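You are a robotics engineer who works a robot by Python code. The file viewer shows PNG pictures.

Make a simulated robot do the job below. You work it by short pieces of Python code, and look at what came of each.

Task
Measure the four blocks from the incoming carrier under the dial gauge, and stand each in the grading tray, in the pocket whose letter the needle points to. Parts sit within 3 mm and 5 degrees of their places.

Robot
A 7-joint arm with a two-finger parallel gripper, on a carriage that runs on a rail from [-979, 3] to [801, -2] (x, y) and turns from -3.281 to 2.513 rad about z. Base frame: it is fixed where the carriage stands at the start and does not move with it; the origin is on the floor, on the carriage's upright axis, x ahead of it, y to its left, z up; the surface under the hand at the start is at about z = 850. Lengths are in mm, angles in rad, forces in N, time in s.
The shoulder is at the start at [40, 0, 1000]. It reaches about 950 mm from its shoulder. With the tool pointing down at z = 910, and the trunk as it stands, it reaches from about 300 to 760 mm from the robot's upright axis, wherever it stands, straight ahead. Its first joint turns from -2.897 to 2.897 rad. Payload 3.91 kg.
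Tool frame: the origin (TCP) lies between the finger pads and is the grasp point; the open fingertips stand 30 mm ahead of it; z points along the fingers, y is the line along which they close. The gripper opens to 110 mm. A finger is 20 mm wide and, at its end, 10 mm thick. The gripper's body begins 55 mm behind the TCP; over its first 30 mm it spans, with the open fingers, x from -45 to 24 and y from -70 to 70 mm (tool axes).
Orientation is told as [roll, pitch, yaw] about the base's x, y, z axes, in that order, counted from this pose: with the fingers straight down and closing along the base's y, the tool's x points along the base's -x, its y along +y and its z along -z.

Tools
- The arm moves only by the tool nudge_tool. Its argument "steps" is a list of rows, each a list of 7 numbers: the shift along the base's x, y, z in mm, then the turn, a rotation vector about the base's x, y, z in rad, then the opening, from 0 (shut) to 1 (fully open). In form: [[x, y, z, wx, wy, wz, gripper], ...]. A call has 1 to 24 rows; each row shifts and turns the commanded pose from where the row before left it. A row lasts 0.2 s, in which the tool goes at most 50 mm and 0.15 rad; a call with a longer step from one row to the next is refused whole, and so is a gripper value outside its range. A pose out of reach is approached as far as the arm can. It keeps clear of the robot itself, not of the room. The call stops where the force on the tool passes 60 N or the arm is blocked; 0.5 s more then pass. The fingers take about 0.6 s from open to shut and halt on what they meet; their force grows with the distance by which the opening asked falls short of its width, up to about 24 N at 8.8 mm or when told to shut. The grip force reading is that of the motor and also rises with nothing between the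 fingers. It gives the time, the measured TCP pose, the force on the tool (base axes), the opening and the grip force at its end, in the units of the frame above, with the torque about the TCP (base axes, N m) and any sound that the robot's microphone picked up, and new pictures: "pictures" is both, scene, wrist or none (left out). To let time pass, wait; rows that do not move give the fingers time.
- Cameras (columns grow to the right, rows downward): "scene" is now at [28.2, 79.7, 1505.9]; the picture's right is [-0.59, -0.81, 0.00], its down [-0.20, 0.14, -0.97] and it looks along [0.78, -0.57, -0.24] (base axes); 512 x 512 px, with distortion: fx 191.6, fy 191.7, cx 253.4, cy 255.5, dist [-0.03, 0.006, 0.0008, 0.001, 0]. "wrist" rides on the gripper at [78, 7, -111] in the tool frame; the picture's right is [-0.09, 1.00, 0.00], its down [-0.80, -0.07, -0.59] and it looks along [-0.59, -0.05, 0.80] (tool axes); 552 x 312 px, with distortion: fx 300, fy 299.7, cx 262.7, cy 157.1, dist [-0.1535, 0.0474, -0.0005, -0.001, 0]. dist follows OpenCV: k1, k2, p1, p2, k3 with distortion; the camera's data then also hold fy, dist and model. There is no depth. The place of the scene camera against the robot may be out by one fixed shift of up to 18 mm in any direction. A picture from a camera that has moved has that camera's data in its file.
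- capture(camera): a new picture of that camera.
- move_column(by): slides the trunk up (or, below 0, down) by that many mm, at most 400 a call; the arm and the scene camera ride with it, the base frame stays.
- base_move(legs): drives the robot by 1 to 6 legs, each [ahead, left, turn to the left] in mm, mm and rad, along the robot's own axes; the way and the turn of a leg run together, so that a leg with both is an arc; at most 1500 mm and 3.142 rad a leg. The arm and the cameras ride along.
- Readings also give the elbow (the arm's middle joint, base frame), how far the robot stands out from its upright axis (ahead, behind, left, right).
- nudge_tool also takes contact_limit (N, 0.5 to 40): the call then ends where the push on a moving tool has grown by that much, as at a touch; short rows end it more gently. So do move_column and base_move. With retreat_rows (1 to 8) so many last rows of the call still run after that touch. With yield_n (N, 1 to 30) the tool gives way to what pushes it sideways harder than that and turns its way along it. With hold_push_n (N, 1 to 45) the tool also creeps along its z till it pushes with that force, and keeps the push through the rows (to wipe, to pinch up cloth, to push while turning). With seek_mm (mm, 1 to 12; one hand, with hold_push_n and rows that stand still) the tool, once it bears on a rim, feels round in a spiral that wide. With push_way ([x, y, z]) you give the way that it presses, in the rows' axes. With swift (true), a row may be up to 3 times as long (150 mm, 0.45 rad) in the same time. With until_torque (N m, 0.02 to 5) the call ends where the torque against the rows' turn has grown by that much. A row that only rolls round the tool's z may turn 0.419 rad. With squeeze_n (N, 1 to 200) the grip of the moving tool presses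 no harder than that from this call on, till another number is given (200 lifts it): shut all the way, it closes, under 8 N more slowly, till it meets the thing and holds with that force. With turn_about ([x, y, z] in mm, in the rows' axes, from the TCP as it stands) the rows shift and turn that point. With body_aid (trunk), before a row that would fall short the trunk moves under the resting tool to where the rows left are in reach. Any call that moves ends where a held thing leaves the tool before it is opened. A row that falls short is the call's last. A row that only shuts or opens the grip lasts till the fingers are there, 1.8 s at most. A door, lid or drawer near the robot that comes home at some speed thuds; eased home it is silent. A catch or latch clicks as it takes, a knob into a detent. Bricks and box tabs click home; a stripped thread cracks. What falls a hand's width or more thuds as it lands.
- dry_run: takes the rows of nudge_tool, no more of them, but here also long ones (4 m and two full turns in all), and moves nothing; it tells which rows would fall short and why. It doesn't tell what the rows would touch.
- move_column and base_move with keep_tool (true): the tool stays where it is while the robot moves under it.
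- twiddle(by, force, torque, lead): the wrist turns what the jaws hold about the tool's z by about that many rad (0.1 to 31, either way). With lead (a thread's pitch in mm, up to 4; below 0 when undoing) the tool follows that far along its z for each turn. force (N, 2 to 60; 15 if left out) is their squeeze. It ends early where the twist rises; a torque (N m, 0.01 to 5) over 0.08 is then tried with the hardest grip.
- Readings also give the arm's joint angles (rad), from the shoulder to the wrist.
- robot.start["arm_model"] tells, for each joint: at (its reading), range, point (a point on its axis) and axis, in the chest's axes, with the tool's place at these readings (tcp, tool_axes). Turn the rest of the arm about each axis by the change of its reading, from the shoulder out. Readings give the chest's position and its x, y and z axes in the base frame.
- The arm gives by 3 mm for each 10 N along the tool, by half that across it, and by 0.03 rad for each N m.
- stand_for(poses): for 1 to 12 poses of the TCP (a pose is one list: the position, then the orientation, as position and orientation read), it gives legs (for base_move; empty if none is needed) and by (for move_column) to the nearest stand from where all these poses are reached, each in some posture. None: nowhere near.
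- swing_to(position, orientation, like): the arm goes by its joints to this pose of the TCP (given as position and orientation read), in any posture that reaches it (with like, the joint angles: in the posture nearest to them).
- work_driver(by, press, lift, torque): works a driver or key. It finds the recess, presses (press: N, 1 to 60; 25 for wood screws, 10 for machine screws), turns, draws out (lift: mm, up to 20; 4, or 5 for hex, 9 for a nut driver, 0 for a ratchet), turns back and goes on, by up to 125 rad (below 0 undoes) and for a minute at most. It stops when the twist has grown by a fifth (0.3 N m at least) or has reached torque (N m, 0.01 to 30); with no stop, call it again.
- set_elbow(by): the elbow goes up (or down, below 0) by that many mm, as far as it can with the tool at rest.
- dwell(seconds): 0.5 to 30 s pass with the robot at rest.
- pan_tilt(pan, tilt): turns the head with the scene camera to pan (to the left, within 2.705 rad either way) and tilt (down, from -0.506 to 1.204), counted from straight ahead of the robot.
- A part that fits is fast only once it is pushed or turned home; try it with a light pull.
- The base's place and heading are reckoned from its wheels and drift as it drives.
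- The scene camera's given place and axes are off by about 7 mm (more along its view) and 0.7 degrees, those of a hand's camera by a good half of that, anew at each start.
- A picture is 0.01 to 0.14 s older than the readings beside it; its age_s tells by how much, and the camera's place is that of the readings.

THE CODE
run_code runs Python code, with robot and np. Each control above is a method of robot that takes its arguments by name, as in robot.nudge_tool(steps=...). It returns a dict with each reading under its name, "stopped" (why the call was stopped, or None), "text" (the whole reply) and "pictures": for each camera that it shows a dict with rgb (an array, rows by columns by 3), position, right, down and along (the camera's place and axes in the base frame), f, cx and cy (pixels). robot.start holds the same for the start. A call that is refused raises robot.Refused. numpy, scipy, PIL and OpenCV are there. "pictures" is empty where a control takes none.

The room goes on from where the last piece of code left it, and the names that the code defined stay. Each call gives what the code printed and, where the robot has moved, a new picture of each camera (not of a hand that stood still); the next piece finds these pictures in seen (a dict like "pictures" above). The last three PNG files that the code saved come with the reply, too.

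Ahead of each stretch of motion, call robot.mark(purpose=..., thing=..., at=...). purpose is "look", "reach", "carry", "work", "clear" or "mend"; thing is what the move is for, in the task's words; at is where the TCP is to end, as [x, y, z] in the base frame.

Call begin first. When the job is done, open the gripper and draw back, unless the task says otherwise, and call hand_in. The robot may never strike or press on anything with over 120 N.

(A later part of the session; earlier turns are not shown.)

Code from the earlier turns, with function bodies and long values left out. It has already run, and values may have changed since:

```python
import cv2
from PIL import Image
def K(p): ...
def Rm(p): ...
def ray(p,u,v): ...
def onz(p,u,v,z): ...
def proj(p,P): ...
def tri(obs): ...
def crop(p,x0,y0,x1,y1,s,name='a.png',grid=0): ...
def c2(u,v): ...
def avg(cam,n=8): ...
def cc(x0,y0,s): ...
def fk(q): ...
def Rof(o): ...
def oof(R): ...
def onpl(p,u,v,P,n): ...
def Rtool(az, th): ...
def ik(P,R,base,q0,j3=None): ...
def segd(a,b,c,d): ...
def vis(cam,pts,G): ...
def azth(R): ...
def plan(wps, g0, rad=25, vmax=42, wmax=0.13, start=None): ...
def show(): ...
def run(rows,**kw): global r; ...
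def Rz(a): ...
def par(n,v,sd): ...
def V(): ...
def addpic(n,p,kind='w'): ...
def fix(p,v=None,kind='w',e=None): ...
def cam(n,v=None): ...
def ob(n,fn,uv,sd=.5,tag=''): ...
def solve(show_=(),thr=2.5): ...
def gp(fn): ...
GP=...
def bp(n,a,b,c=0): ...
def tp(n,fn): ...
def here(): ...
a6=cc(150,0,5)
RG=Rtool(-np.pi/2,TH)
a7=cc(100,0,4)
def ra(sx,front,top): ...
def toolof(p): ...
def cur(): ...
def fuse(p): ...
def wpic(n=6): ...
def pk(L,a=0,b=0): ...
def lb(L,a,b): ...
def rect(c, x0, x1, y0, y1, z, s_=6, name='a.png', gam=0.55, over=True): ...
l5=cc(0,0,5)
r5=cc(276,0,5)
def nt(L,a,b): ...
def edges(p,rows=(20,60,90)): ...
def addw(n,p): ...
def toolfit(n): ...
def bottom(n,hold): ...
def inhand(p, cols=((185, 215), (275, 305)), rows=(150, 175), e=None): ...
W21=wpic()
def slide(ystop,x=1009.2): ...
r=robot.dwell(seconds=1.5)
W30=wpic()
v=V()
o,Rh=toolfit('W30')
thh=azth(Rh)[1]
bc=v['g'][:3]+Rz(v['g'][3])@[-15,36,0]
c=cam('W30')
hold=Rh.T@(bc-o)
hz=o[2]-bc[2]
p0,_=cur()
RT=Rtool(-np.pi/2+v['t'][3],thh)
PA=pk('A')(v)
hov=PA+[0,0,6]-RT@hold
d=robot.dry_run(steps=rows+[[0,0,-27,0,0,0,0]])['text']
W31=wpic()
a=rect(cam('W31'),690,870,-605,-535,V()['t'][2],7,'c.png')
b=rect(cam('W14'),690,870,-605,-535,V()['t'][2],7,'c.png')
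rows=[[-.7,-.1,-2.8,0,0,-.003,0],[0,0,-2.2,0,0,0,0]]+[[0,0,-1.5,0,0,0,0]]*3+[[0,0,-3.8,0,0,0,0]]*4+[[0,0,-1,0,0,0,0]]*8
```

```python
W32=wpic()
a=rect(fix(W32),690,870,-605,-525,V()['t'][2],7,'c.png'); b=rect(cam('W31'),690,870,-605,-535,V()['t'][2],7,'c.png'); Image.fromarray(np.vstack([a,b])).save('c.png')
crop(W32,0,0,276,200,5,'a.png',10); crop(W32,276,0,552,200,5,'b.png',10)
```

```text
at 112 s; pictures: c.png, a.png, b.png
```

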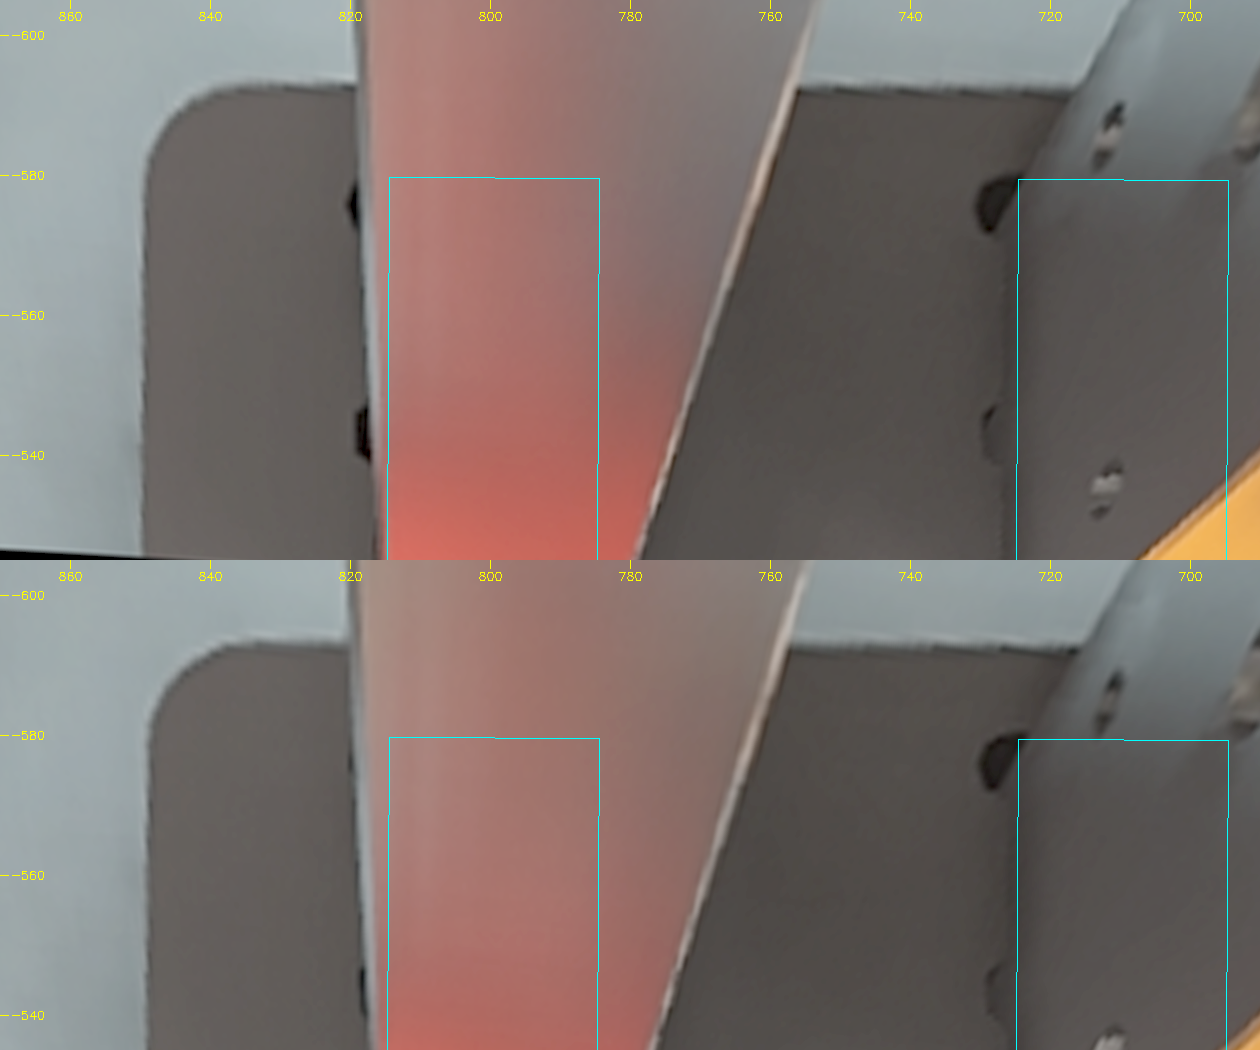

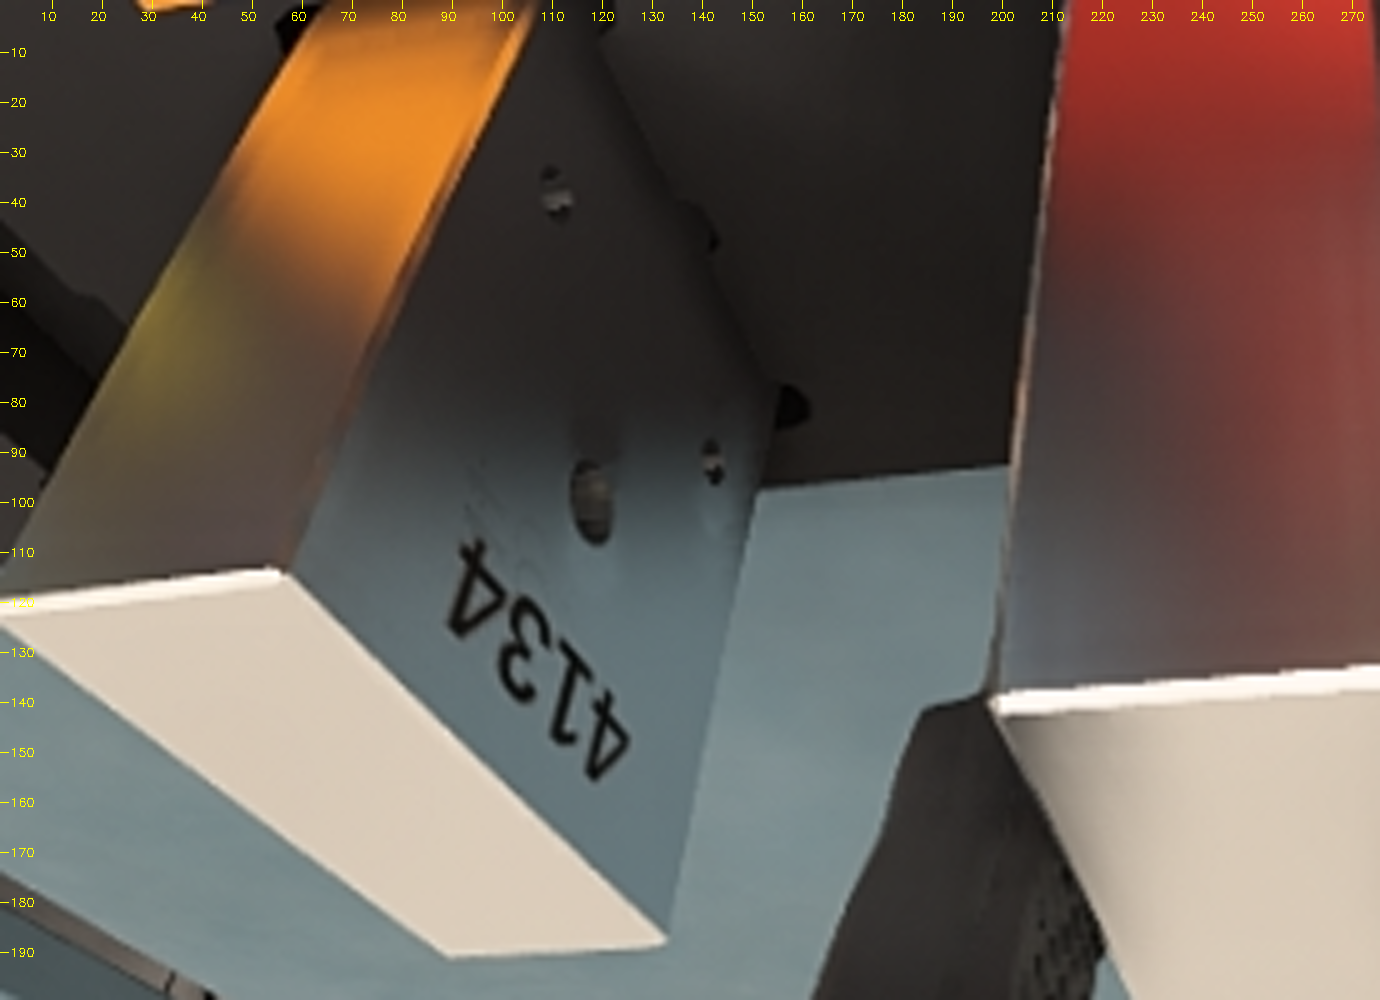

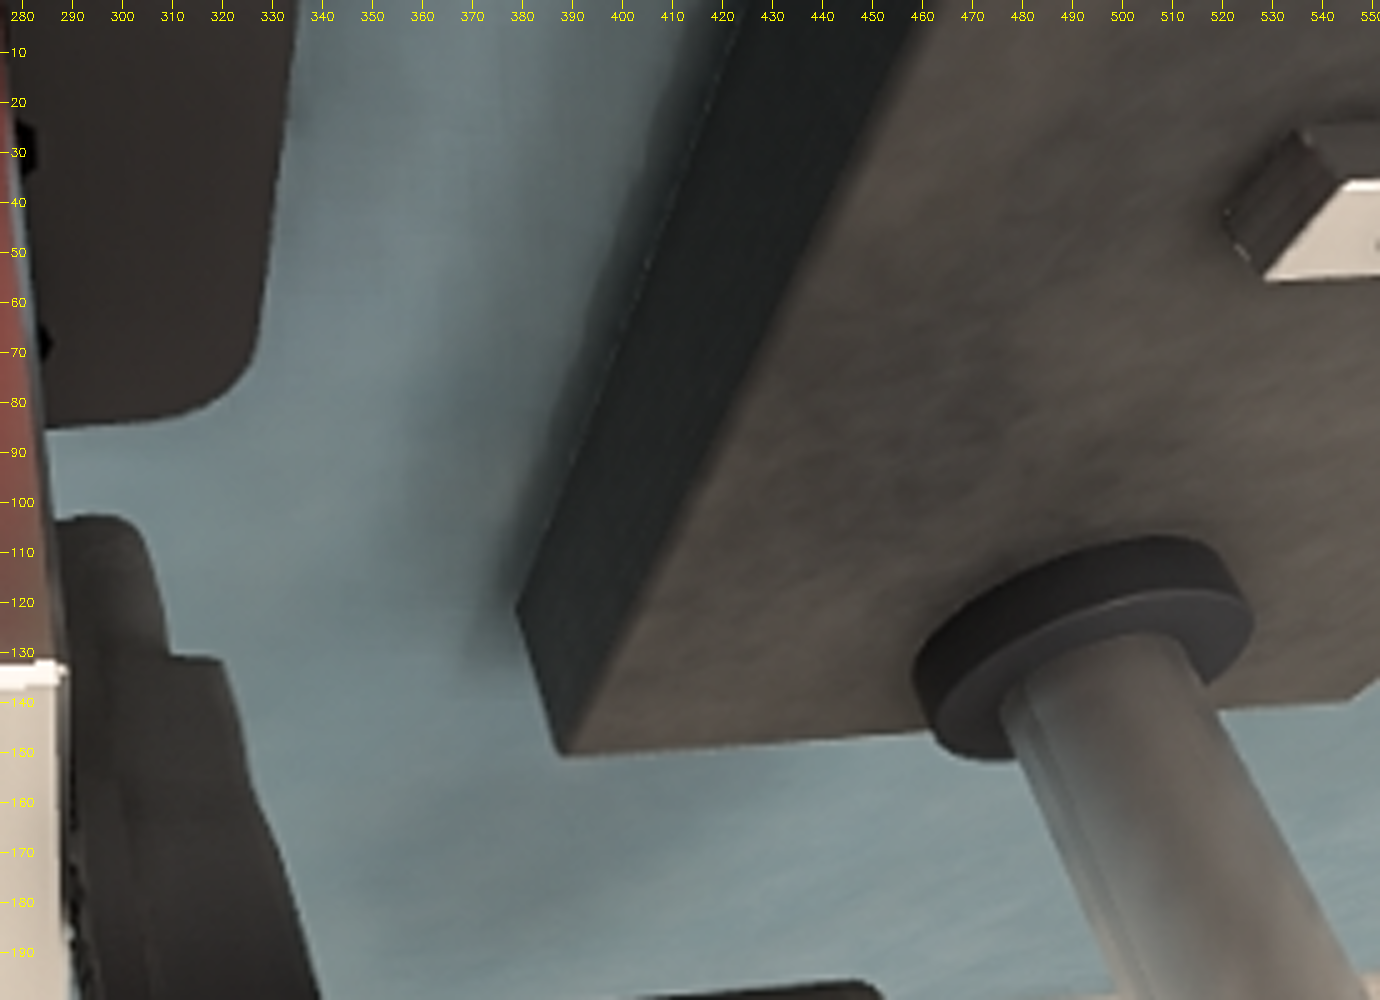

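```python
addw('W32',W32)
for n,a in dict(pBL=(559,758),pBLb=(515,608),pBR=(1349,699),fs_in=(1343,180),fs_out=(1263,283),fs_bot=(1301,130)).items(): ob('W32',GP[n],r5(*a),.6,n)
ob('W32',nt('B',1,-1),l5(811,408),.7,'nB'); ob('W32',nt('A',1,-1),r5(52,343),.7,'nA'); ob('W32',nt('A',1,0),r5(37,147),.7,'nA')
par('P2',[710,-543,963,np.pi/2],[10,10,10,.1])
for sg,q in {(1,1):(0,524),(1,-1):(296,484),(-1,-1):(668,878),(-1,1):(447,893)}.items(): ob('W31',bp('P2',*sg),l5(*q),.6,'P2')
for sg,q in {(1,-1):(285,566),(-1,-1):(672,943),(-1,1):(449,959)}.items(): ob('W32',bp('P2',*sg),l5(*q),.6,'P2')
solve(['t','P2','bd'])
v=V(); o,Rh=toolfit('W30'); bc=v['g'][:3]+Rz(v['g'][3])@[-15,36,0]; hold=Rh.T@(bc-o); hold[1]=.1
print(toolfit('W32')[0],np.degrees(azth(toolfit('W32')[1])),'bottom - pocket',bottom('W32',hold)-pk('A')(V()))
```

```text
bd [72.712, 29.783, 101.283] +- [0.477, 0.188, 1.065]
t [709.789, -543.352, 880.36, -0.003] +- [0.406, 0.635, 0.56, 0.002]
P2 [708.981, -544.102, 963.042, 1.56] +- [0.822, 0.93, 0.768, 0.005]
rms 0.79 [('W2', 'fo', [-1.3, -0.2]), ('W4', 'C', [-2.3, 1.8]), ('W14', 'nC', [0.6, 2.3]), ('W23', 'nE', [1.1, 3.0])]
[ 799.32 -543.61  968.38] [-90.29  23.61] bottom - pocket [-0.04  1.47 -0.24]
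at 112 s; pictures: none, as the robot has not moved
```

```python
robot.mark(purpose='carry',thing='third block to pocket A',at=[799,-545,949])
rows=[[0,-1.5,.6,0,0,0,0]]+[[0,0,-1.2,0,0,0,0]]*3+[[0,0,-3.6,0,0,0,0]]*4+[[0,0,-1,0,0,0,0]]*8
run(rows,contact_limit=6); here(); print('expected',860.4+hz)
```

```text
t 115.8 pos [799.3, -547.1, 947.3] az,th [-90.37  23.66] lean 0.1 F [0.4, 0.5, -5.7] T [0.0, -0.01, 0.01] w 29.7 23.8 q [1.223, 0.602, 1.609, 1.899, -0.901, 0.997, 0.724] stop stopped in row 14: the force on the tool changed by as much as was asked; the commanded pose now lies on the row's line, as far along as the tool got []
  tool [ 799.87 -546.52  947.94] [-90.3   23.63] lean 0.1
expected 949.0440446707374
at 116 s; pictures: scene, wrist
```

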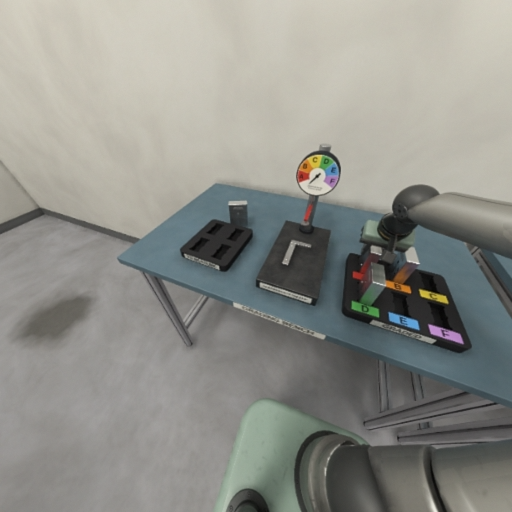

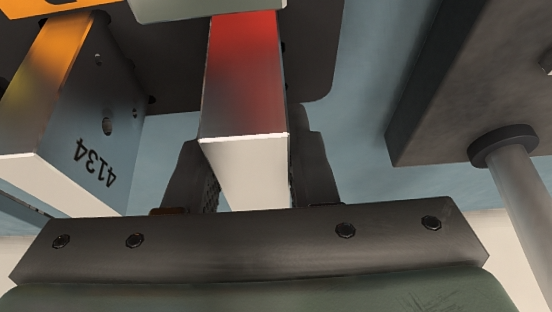

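```python
v=V(); p0,R=cur(); tgt=v['B'][:3]-[0,0,21]
for az,th in [(v['B'][3],0),(v['B'][3],.4),(v['B'][3]-np.pi,.4),(v['B'][3]-np.pi/2,np.radians(32))]:
    print(round(np.degrees(az)),th,robot.stand_for(poses=[[*map(float,tgt),*map(float,oof(Rtool(az,th)))]])['text'])
T3=np.radians(32); RB=Rtool(v['B'][3]-np.pi/2,T3); pre=tgt-100*RB[:,2]
rows=plan([(p0-80*R[:,2],R,.5),([900,-440,1040],Rtool(np.radians(-84),np.radians(28)),.6),([1120,-435,1040],Rtool(np.radians(-72),T3),.85),(pre,RB,1)],.46,rad=30,vmax=44)
print((p0+np.cumsum(np.array(rows)[:,:3],0)).round(1)); print(robot.dry_run(steps=rows+[[*map(float,tgt-pre),0,0,0,1]])['text'])
```

```text
27 0 legs: None
by: None
27 0.4 legs: None
by: None
-153 0.4 legs: None
by: None
-63 0.5585053606381855 legs: []
by: 200.0
[[ 799.9 -540.3  962.1]
 [ 799.9 -527.9  990.5]
 [ 809.6 -508.8 1019.4]
 [ 839.6 -484.9 1028.7]
 [ 872.8 -460.2 1034.9]
 [ 908.4 -442.2 1039.4]
 [ 949.4 -438.9 1040. ]
 [ 991.2 -437.9 1040. ]
 [1033.  -437.  1040. ]
 [1074.8 -436.  1040. ]
 [1114.7 -439.5 1039.4]
 [1145.9 -463.1 1036.2]
 [1174.1 -493.8 1032.2]
 [1202.3 -524.4 1028.1]
 [1230.4 -555.  1024. ]
 [1251.3 -577.7 1021. ]
 [1261.7 -589.  1019.5]]
every row is in reach
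at 116 s; pictures: scene, wrist
```

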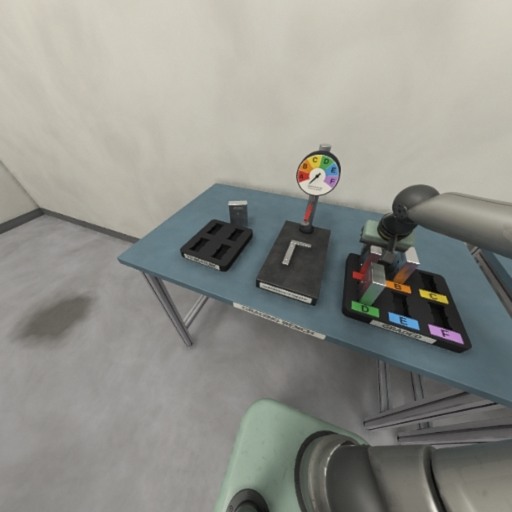

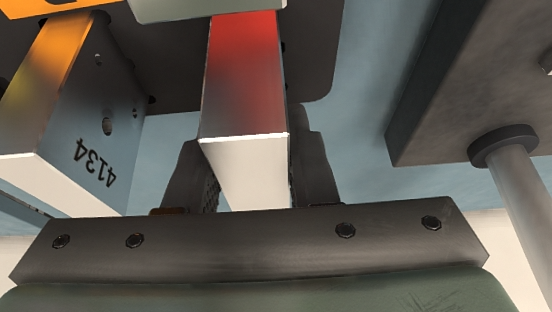

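```python
T3=np.radians(38); RB=Rtool(v['B'][3]-np.pi/2,T3); pre=tgt-95*RB[:,2]
rows=plan([(p0-80*R[:,2],R,.5),([900,-440,1040],Rtool(np.radians(-84),np.radians(30)),.6),([1120,-435,1040],Rtool(np.radians(-72),T3),.85),(pre,RB,1)],.46,rad=30,vmax=44)
d=robot.dry_run(steps=rows+[[*map(float,tgt-pre),0,0,0,1]])['text']; print(d); assert d.startswith('every')
robot.mark(purpose='clear',thing='third block',at=(p0-80*R[:,2]).round().tolist())
run([[0,0,0,0,0,0,.46]])
robot.mark(purpose='reach',thing='fourth block',at=pre.round().tolist())
run(rows); here()
W33=wpic(); crop(W33,150,0,400,160,5,'a.png',10)
S8=avg('scene',6); crop(S8,330,215,480,360,7,'b.png',10)
```

```text
every row is in reach
t 116.3 pos [799.4, -547.3, 947.6] az,th [-90.37  23.78] lean 0.1 F [0.3, 0.4, -0.7] T [0.01, 0.0, 0.01] w 51.0 0.0 q [1.222, 0.602, 1.607, 1.897, -0.901, 0.995, 0.724] stop None []
t 120.2 pos [1258.6, -584.6, 1009.7] az,th [-63.25  38.16] lean -0.14 F [1.1, 0.0, 0.4] T [0.0, -0.01, 0.04] w 108.8 0.1 q [1.915, -0.688, 2.206, 1.187, 0.572, 0.848, -0.061] stop None []
  tool [1258.13 -584.04 1010.33] [-63.15  38.1 ] lean -0.18
at 120 s; pictures: scene, wrist, a.png, b.png
```

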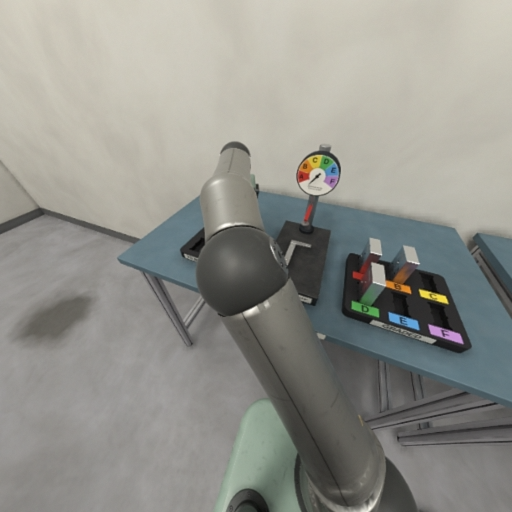

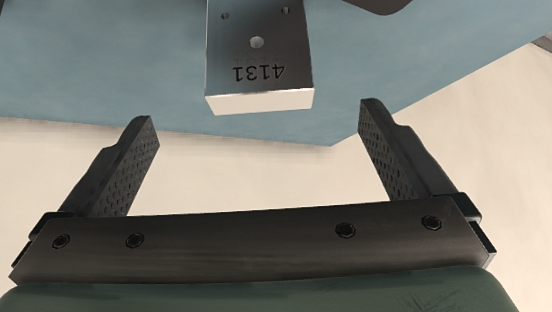

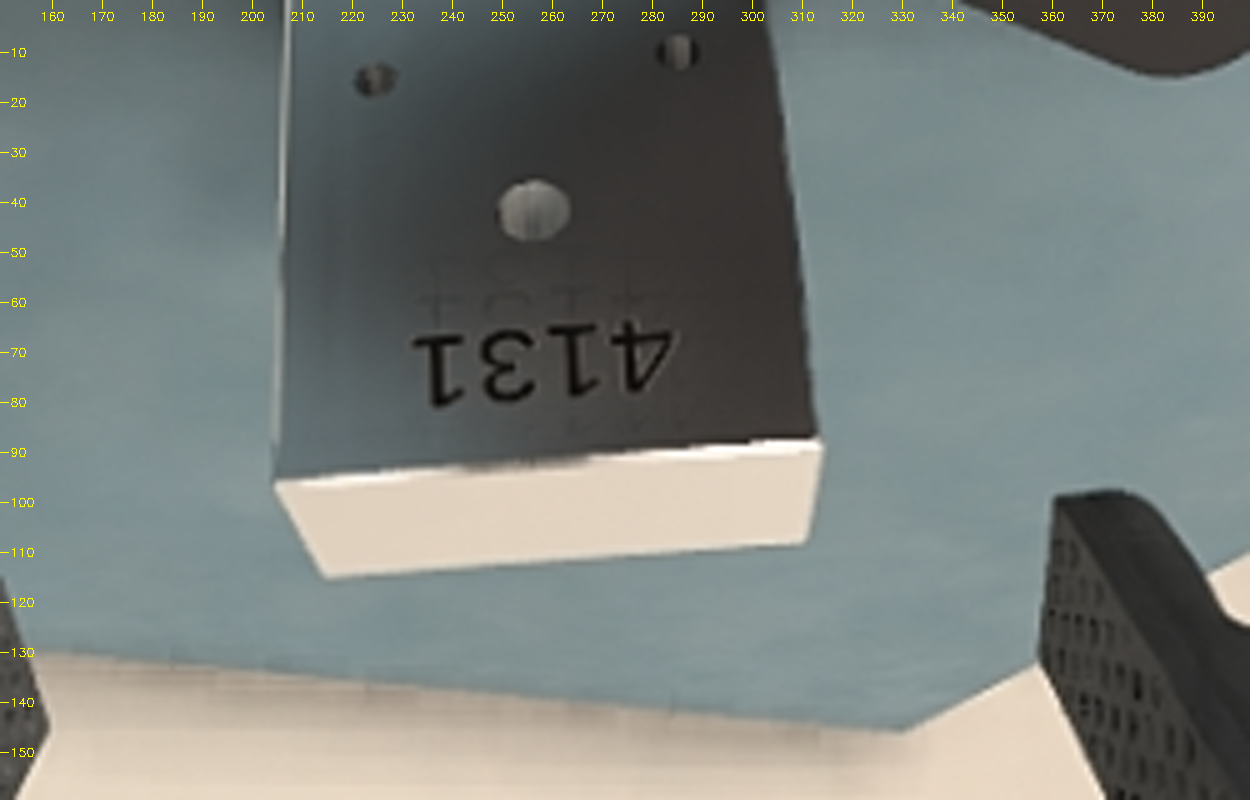

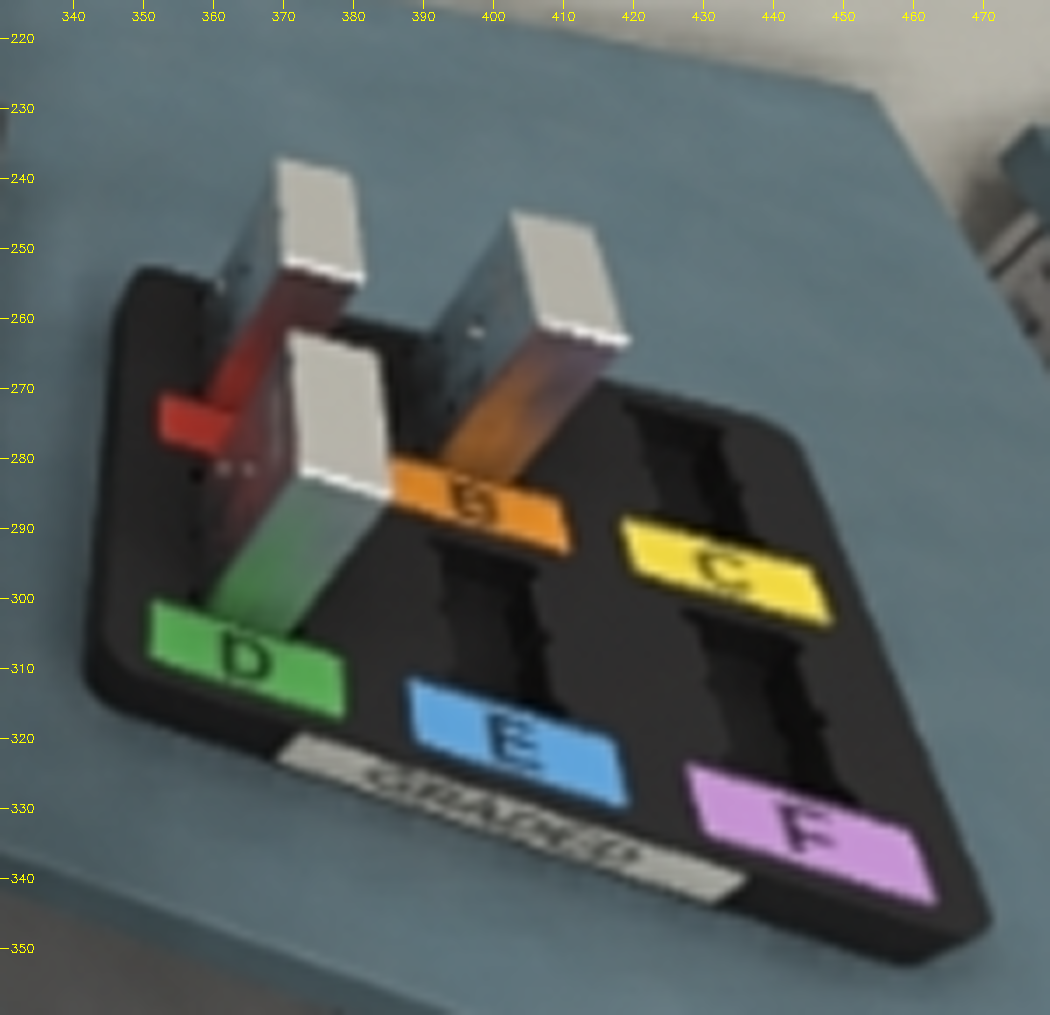

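```python
addw('W33',W33)
for sg,q in {(-1,1):(270,482),(1,1):(826,440),(1,-1):(808,545),(-1,-1):(325,580)}.items(): ob('W33',bp('B',*sg),a6(*q),.5,'B')
solve(['B','bd'])
v=V(); RB=Rtool(v['B'][3]-np.pi/2,T3); tgt=v['B'][:3].copy(); tgt[2]=934
robot.mark(purpose='reach',thing='fourth block',at=tgt.round().tolist())
run(plan([(tgt,RB,.9)],1,vmax=30,start=toolfit('W33'))); here(); print(tgt,np.degrees(v['B'][3]))
W34=wpic(); crop(W34,100,0,450,230,4,'a.png',10)
```

```text
bd [72.427, 29.875, 101.367] +- [0.391, 0.184, 1.065]
B [1285.895, -635.84, 955.576, 0.477] +- [0.667, 1.092, 0.62, 0.009]
rms 0.8 [('W2', 'fo', [-1.3, -0.2]), ('W4', 'C', [-2.2, 1.8]), ('W14', 'nC', [0.6, 2.3]), ('W23', 'nE', [1.1, 3.0])]
t 121.9 pos [1288.2, -634.9, 935.8] az,th [-62.17  37.99] lean 0.36 F [0.4, -0.3, 0.2] T [-0.01, 0.0, 0.01] w 98.7 0.1 q [2.023, -0.902, 2.197, 1.049, 0.789, 0.826, -0.15] stop None []
  tool [1287.67 -635.49  935.54] [-62.18  37.92] lean 0.34
[1285.9  -635.84  934.  ] 27.340756486666333
at 122 s; pictures: scene, wrist, a.png
```

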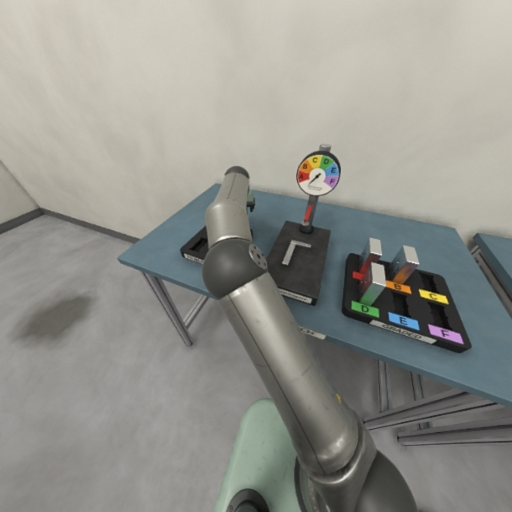

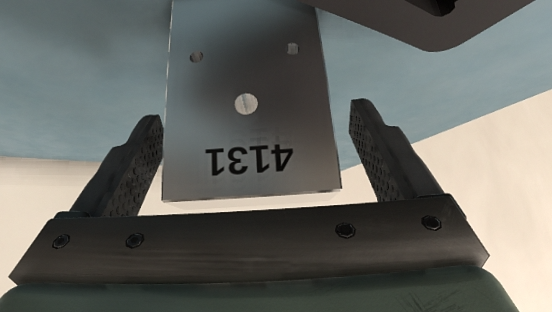

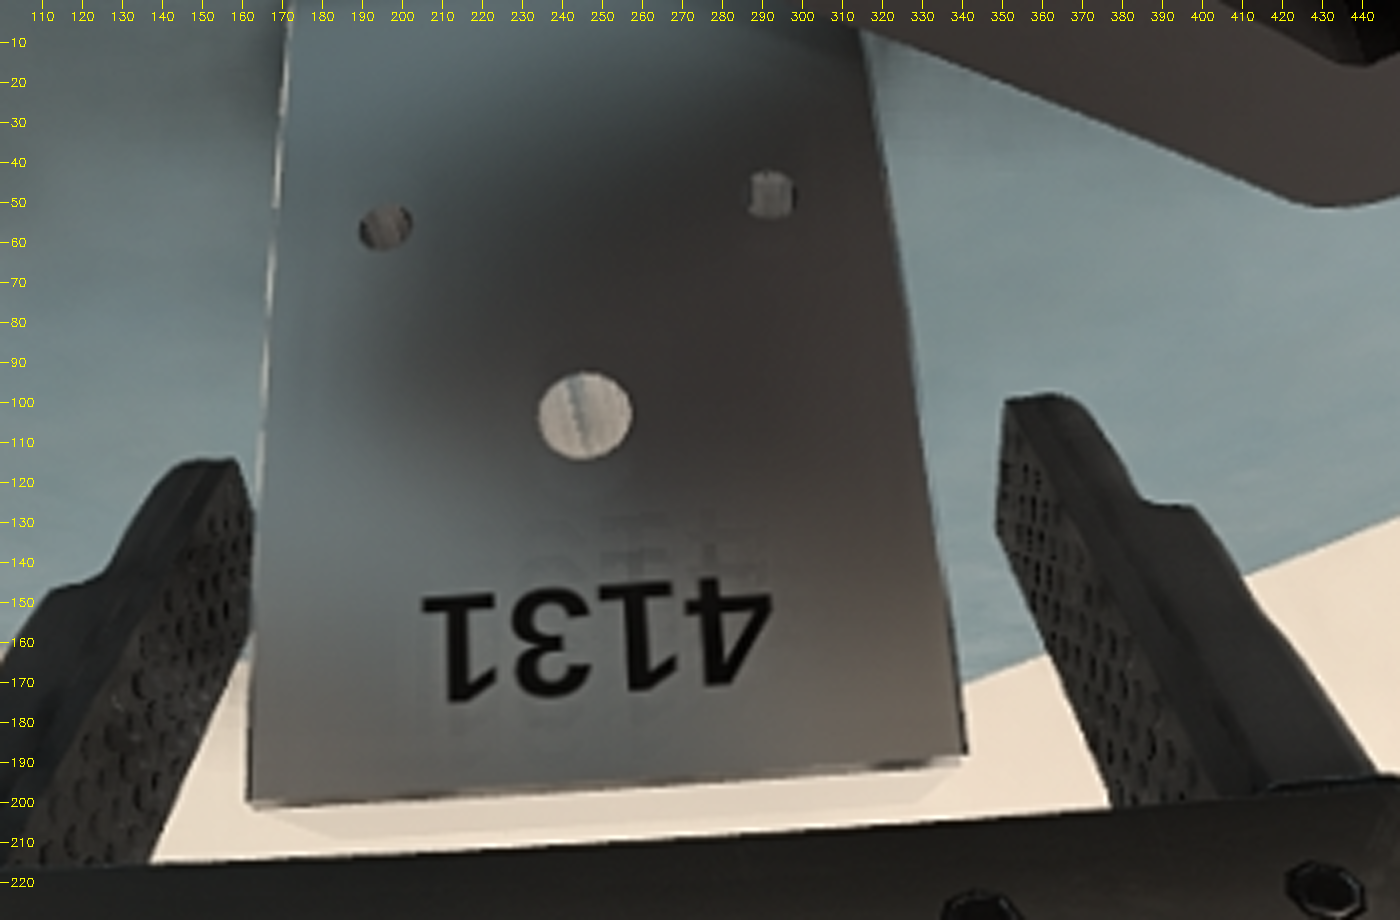

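```python
c=fix(W34); o,R=toolof(W34); az=azth(R)[0]; f=Rz(az)[:,0]; l=Rz(az)[:,1]
a,b=[onpl(c,*a7(*q),o-15*f,f)-o for q in ((246,805),(969,757))]; off=(a+b)@l/2; print(a@l,b@l,a[2],b[2])
run([[*map(float,off*l),0,0,0,.78],[0,0,0,0,0,0,0]]); here()
assert 69<r['gripper_width']<75
W35=wpic(); p0,Rg=cur(); thh=azth(Rg)[1]; z4=p0[2]; RS=Rtool(0,thh); dest=np.array([1002,-408,z4+38.7+9])
rows=plan([(p0+[-3,6,62],Rg,0),([1170,-450,1010],Rtool(np.radians(-33),thh),0),([1010,-408,1008],Rtool(np.radians(-3),thh),0),(dest,RS,0)],0,rad=18,vmax=36)
print((p0+np.cumsum(np.array(rows)[:,:3],0)).round(1)); d=robot.dry_run(steps=rows)['text']; print(d); assert d.startswith('every')
robot.mark(purpose='carry',thing='fourth block',at=(dest-[0,0,9]).round().tolist())
run(rows); here()
W36=wpic(); crop(W36,0,0,552,230,2.5,'a.png',20)
```

```text
-36.516451815351445 34.667807138026575 20.18757301720973 20.22554518733307
t 122.9 pos [1287.8, -635.2, 935.7] az,th [-62.22  38.04] lean 0.0 F [0.2, 0.6, -0.2] T [-0.05, -0.01, 0.0] w 71.9 24.0 q [2.021, -0.904, 2.194, 1.047, 0.787, 0.826, -0.148] stop None []
  tool [1286.53 -634.65  935.7 ] [-62.23  38.02] lean 0.01
[[1285.9 -633.4  948.7]
 [1284.7 -630.9  974.6]
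 [1276.9 -618.2  997.9]
 [1258.3 -588.9 1000.4]
 [1239.4 -559.2 1002.5]
 [1220.5 -529.5 1004.5]
 [1201.7 -499.8 1006.6]
 [1182.8 -470.2 1008.6]
 [1158.8 -447.5 1009.8]
 [1125.  -438.2 1009.4]
 [1090.9 -429.2 1009. ]
 [1056.9 -420.3 1008.6]
 [1022.8 -411.4 1008.2]
 [1006.  -408.   995.8]
 [1002.  -408.   983.4]]
every row is in reach
t 126.4 pos [1002.7, -409.4, 983.0] az,th [-0.17 38.04] lean 0.0 F [0.5, 0.4, -6.9] T [-0.02, 0.03, 0.0] w 71.8 23.7 q [1.784, 0.042, 1.979, 2.023, 0.698, 1.079, -1.66] stop None []
  tool [1002.28 -408.9   983.25] [-0.16 37.97] lean 0.03
at 126 s; pictures: scene, wrist, a.png
```

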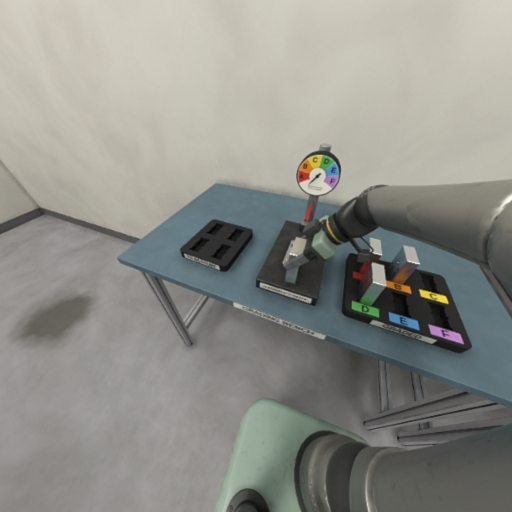

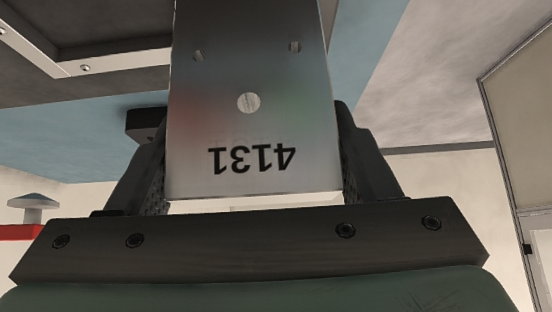

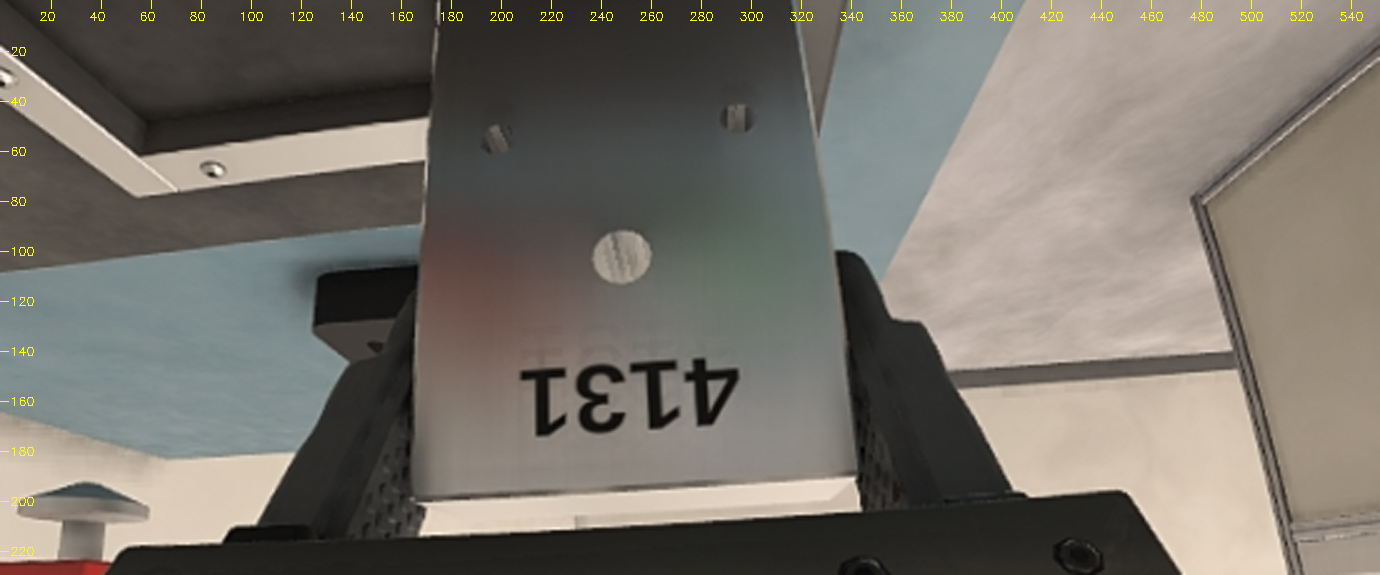

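```python
rows=[[.8,.3,-2.6,0,0,0,0]]*2+[[0,0,-.8,0,0,0,0]]*10
run(rows,contact_limit=3); here()
p,R=cur(); assert r['stopped'] and 971.5<p[2]<976.5
tgt=np.array([p[0]+1.3,p[1]+.5,973])
rows=plan([(tgt,Rtool(np.radians(-68),np.radians(43.5)),1),(tgt,RG,.75)],1)
d=robot.dry_run(steps=rows)['text']; print(d,len(rows)); assert d.startswith('every')
robot.mark(purpose='reach',thing='fourth block, by its flat sides',at=tgt.round().tolist())
run([[0,0,0,0,0,0,1]]+rows); here()
W37=wpic(); crop(W37,100,0,450,230,4,'a.png',10); print(edges(W37,(150,175,195)),inhand(W37))
```

```text
t 128.2 pos [1003.0, -408.2, 975.1] az,th [-0.17 38.04] lean 0.0 F [-1.0, -0.3, -3.6] T [-0.04, -0.02, -0.02] w 71.8 24.0 q [1.777, 0.033, 1.969, 2.04, 0.716, 1.065, -1.682] stop stopped in row 7: the force on the tool changed by as much as was asked; the commanded pose now lies on the row's line, as far along as the tool got []
  tool [1003.07 -408.14  975.32] [-0.23 37.98] lean -0.02
every row is in reach 15
t 132.0 pos [1003.1, -410.8, 972.6] az,th [-89.77  44.92] lean 0.24 F [-0.6, 0.8, 0.7] T [-0.04, -0.01, 0.01] w 83.0 0.0 q [1.705, 0.236, 2.508, 2.265, -1.091, 0.778, 1.52] stop None []
  tool [1003.25 -409.69  972.95] [-89.79  44.94] lean 0.21
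[[202.7, 291.1], [203.5, 293.2], [204.4, 294.2]] [[33.4, 0.6], [33.7, 0.6]]
at 132 s; pictures: scene, wrist, a.png
```

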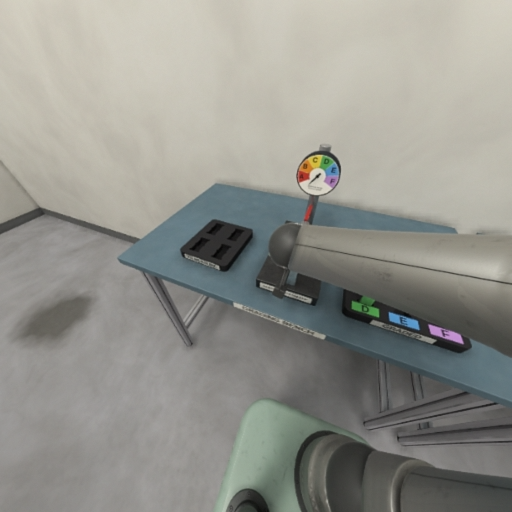

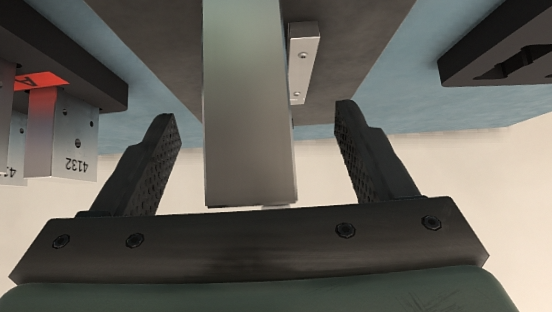

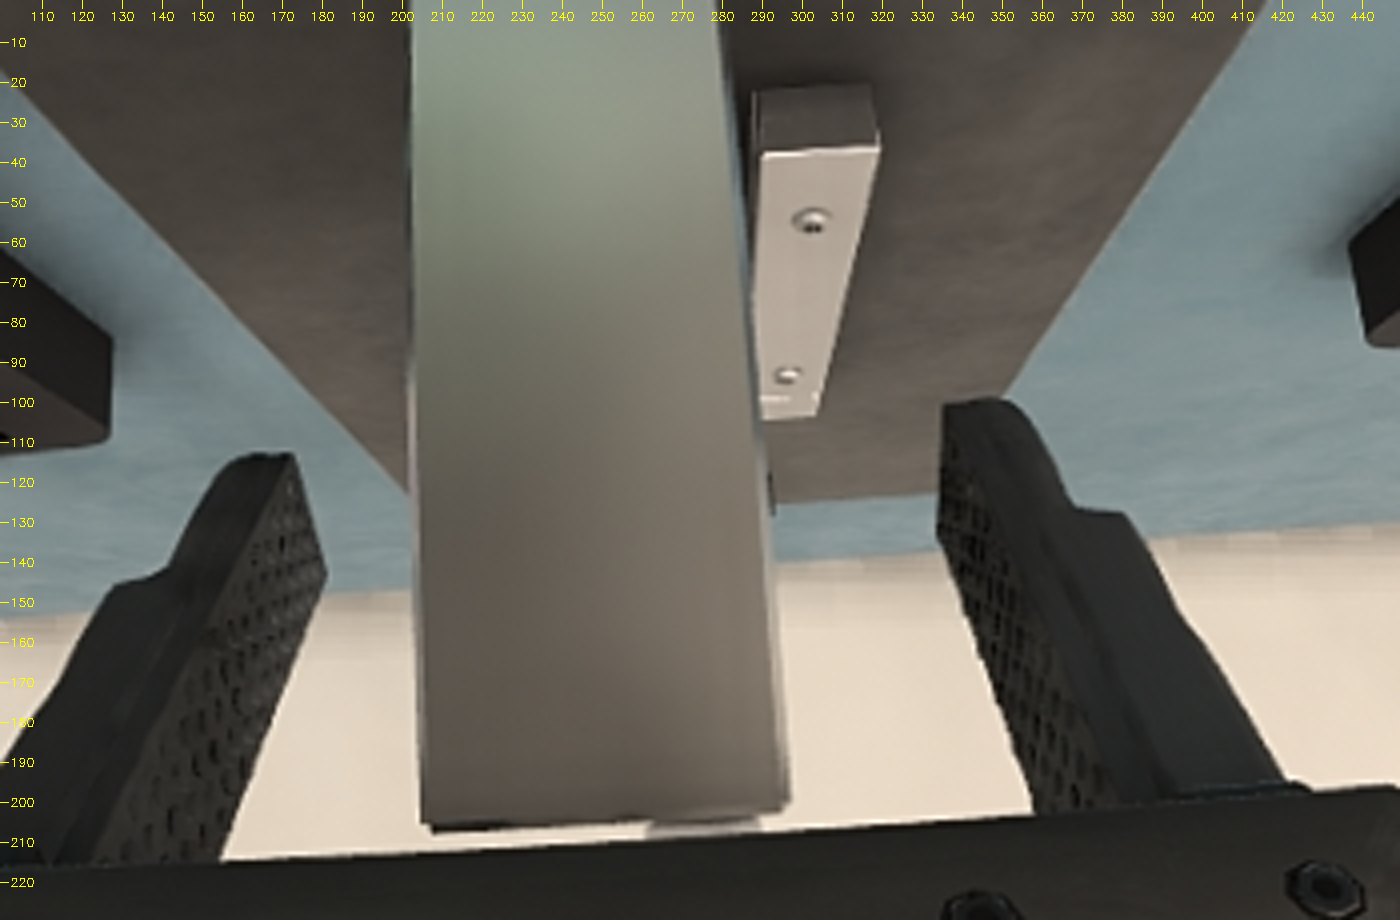

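```python
run([[.9,0,0,0,0,0,0]]); here()
assert 28<r['gripper_width']<32
W38=wpic(); ih=inhand(W38); print(edges(W38,(150,175,195)),ih); rear=np.mean([a[0] for a in ih]); assert 35<rear<38.5
p,R=cur(); ys=-505-(rear-35)-1.9; L=ys-p[1]; wts=np.array([3]+[4.9]*18+[3,2,1]); wts/=wts.sum()
robot.mark(purpose='work',thing='fourth block under the dial gauge',at=[1009,round(ys+1),973])
run([[(1009.2-p[0])*k,L*k,.5 if i==0 else 0,0,0,-.004*k,0] for i,k in enumerate(wts)]+[[0]*7]*2,contact_limit=18); here(); print('mean',r.get('mean force'),ys)
W39=wpic(); crop(W39,100,0,450,230,4,'a.png',10)
```

```text
t 132.8 pos [1003.2, -408.7, 973.5] az,th [-89.99  45.09] lean 0.08 F [-0.9, -0.6, 2.7] T [0.03, 0.13, -0.06] w 29.8 24.0 q [1.705, 0.236, 2.512, 2.265, -1.091, 0.784, 1.525] stop None []
  tool [1003.24 -407.32  973.75] [-89.92  45.  ] lean 0.07
[[200.5, 290.4], [201.0, 292.3], [201.5, 293.6]] [[35.2, 0.3], [35.5, 0.2]]
t 137.8 pos [1010.9, -504.4, 973.4] az,th [-90.03  45.09] lean 0.04 F [-0.7, 3.6, 2.0] T [-0.04, 0.08, -0.07] w 29.8 24.4 q [1.459, -0.073, 1.963, 2.049, -0.742, 0.487, 1.131] stop None []
  tool [1011.16 -504.51  974.06] [-89.96  45.09] lean 0.01
mean [-0.63, 3.46, 2.18] -507.25
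at 138 s; pictures: scene, wrist, a.png
```

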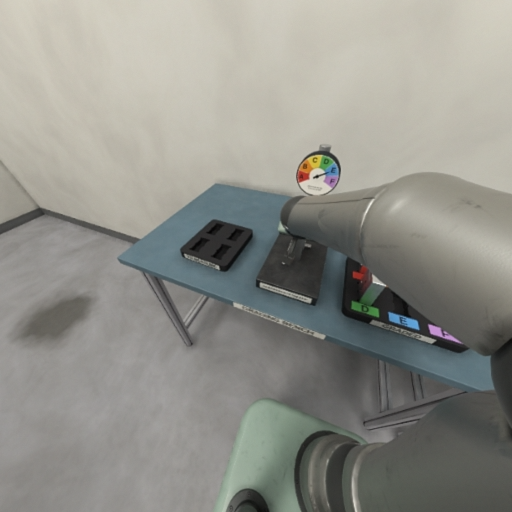

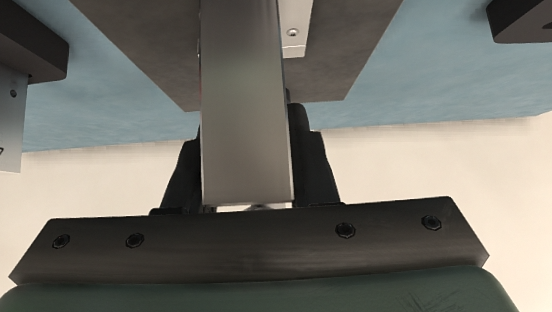

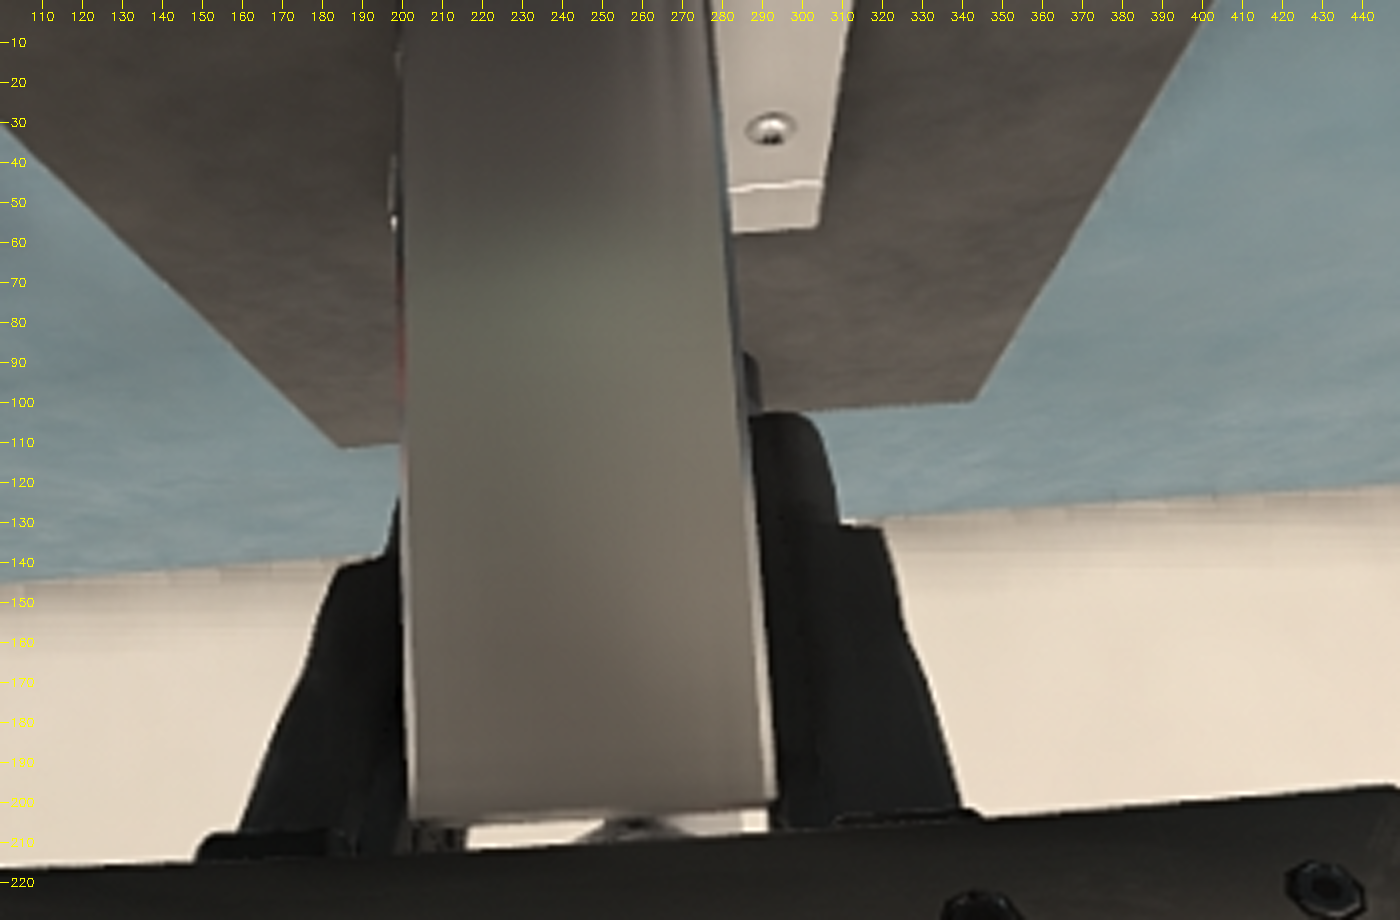

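```python
run([[0,0,0,0,0,0,.44]])
r=robot.dwell(seconds=1.5); show(); here()
W40=wpic(); print(edges(W40,(150,175,195)),inhand(W40))
Image.fromarray(np.hstack([cv2.resize(p['rgb'][0:220,170:350],None,fx=4,fy=4,interpolation=cv2.INTER_CUBIC) for p in (W21,W40)])).save('a.png')
D4=avg('scene',6); crop(D4,285,140,355,210,10,'b.png')
```

```text
t 138.8 pos [1010.8, -504.5, 973.5] az,th [-90.17  45.09] lean -0.04 F [0.2, 0.7, 0.1] T [0.01, -0.02, 0.0] w 47.9 0.0 q [1.456, -0.072, 1.962, 2.049, -0.749, 0.489, 1.136] stop None []
t 140.3 pos [1010.9, -504.4, 973.4] az,th [-90.17  45.09] lean -0.04 F [0.6, 0.1, 0.2] T [-0.01, -0.01, 0.0] w 47.9 0.1 q [1.456, -0.072, 1.962, 2.049, -0.749, 0.489, 1.136] stop None []
  tool [1011.16 -504.46  974.04] [-90.06  45.1 ] lean -0.03
[[200.3, 290.2], [200.8, 289.3], [201.6, 293.3]] [[35.2, 0.2], [32.5, -0.6]]
at 140 s; pictures: scene, wrist, a.png, b.png
```

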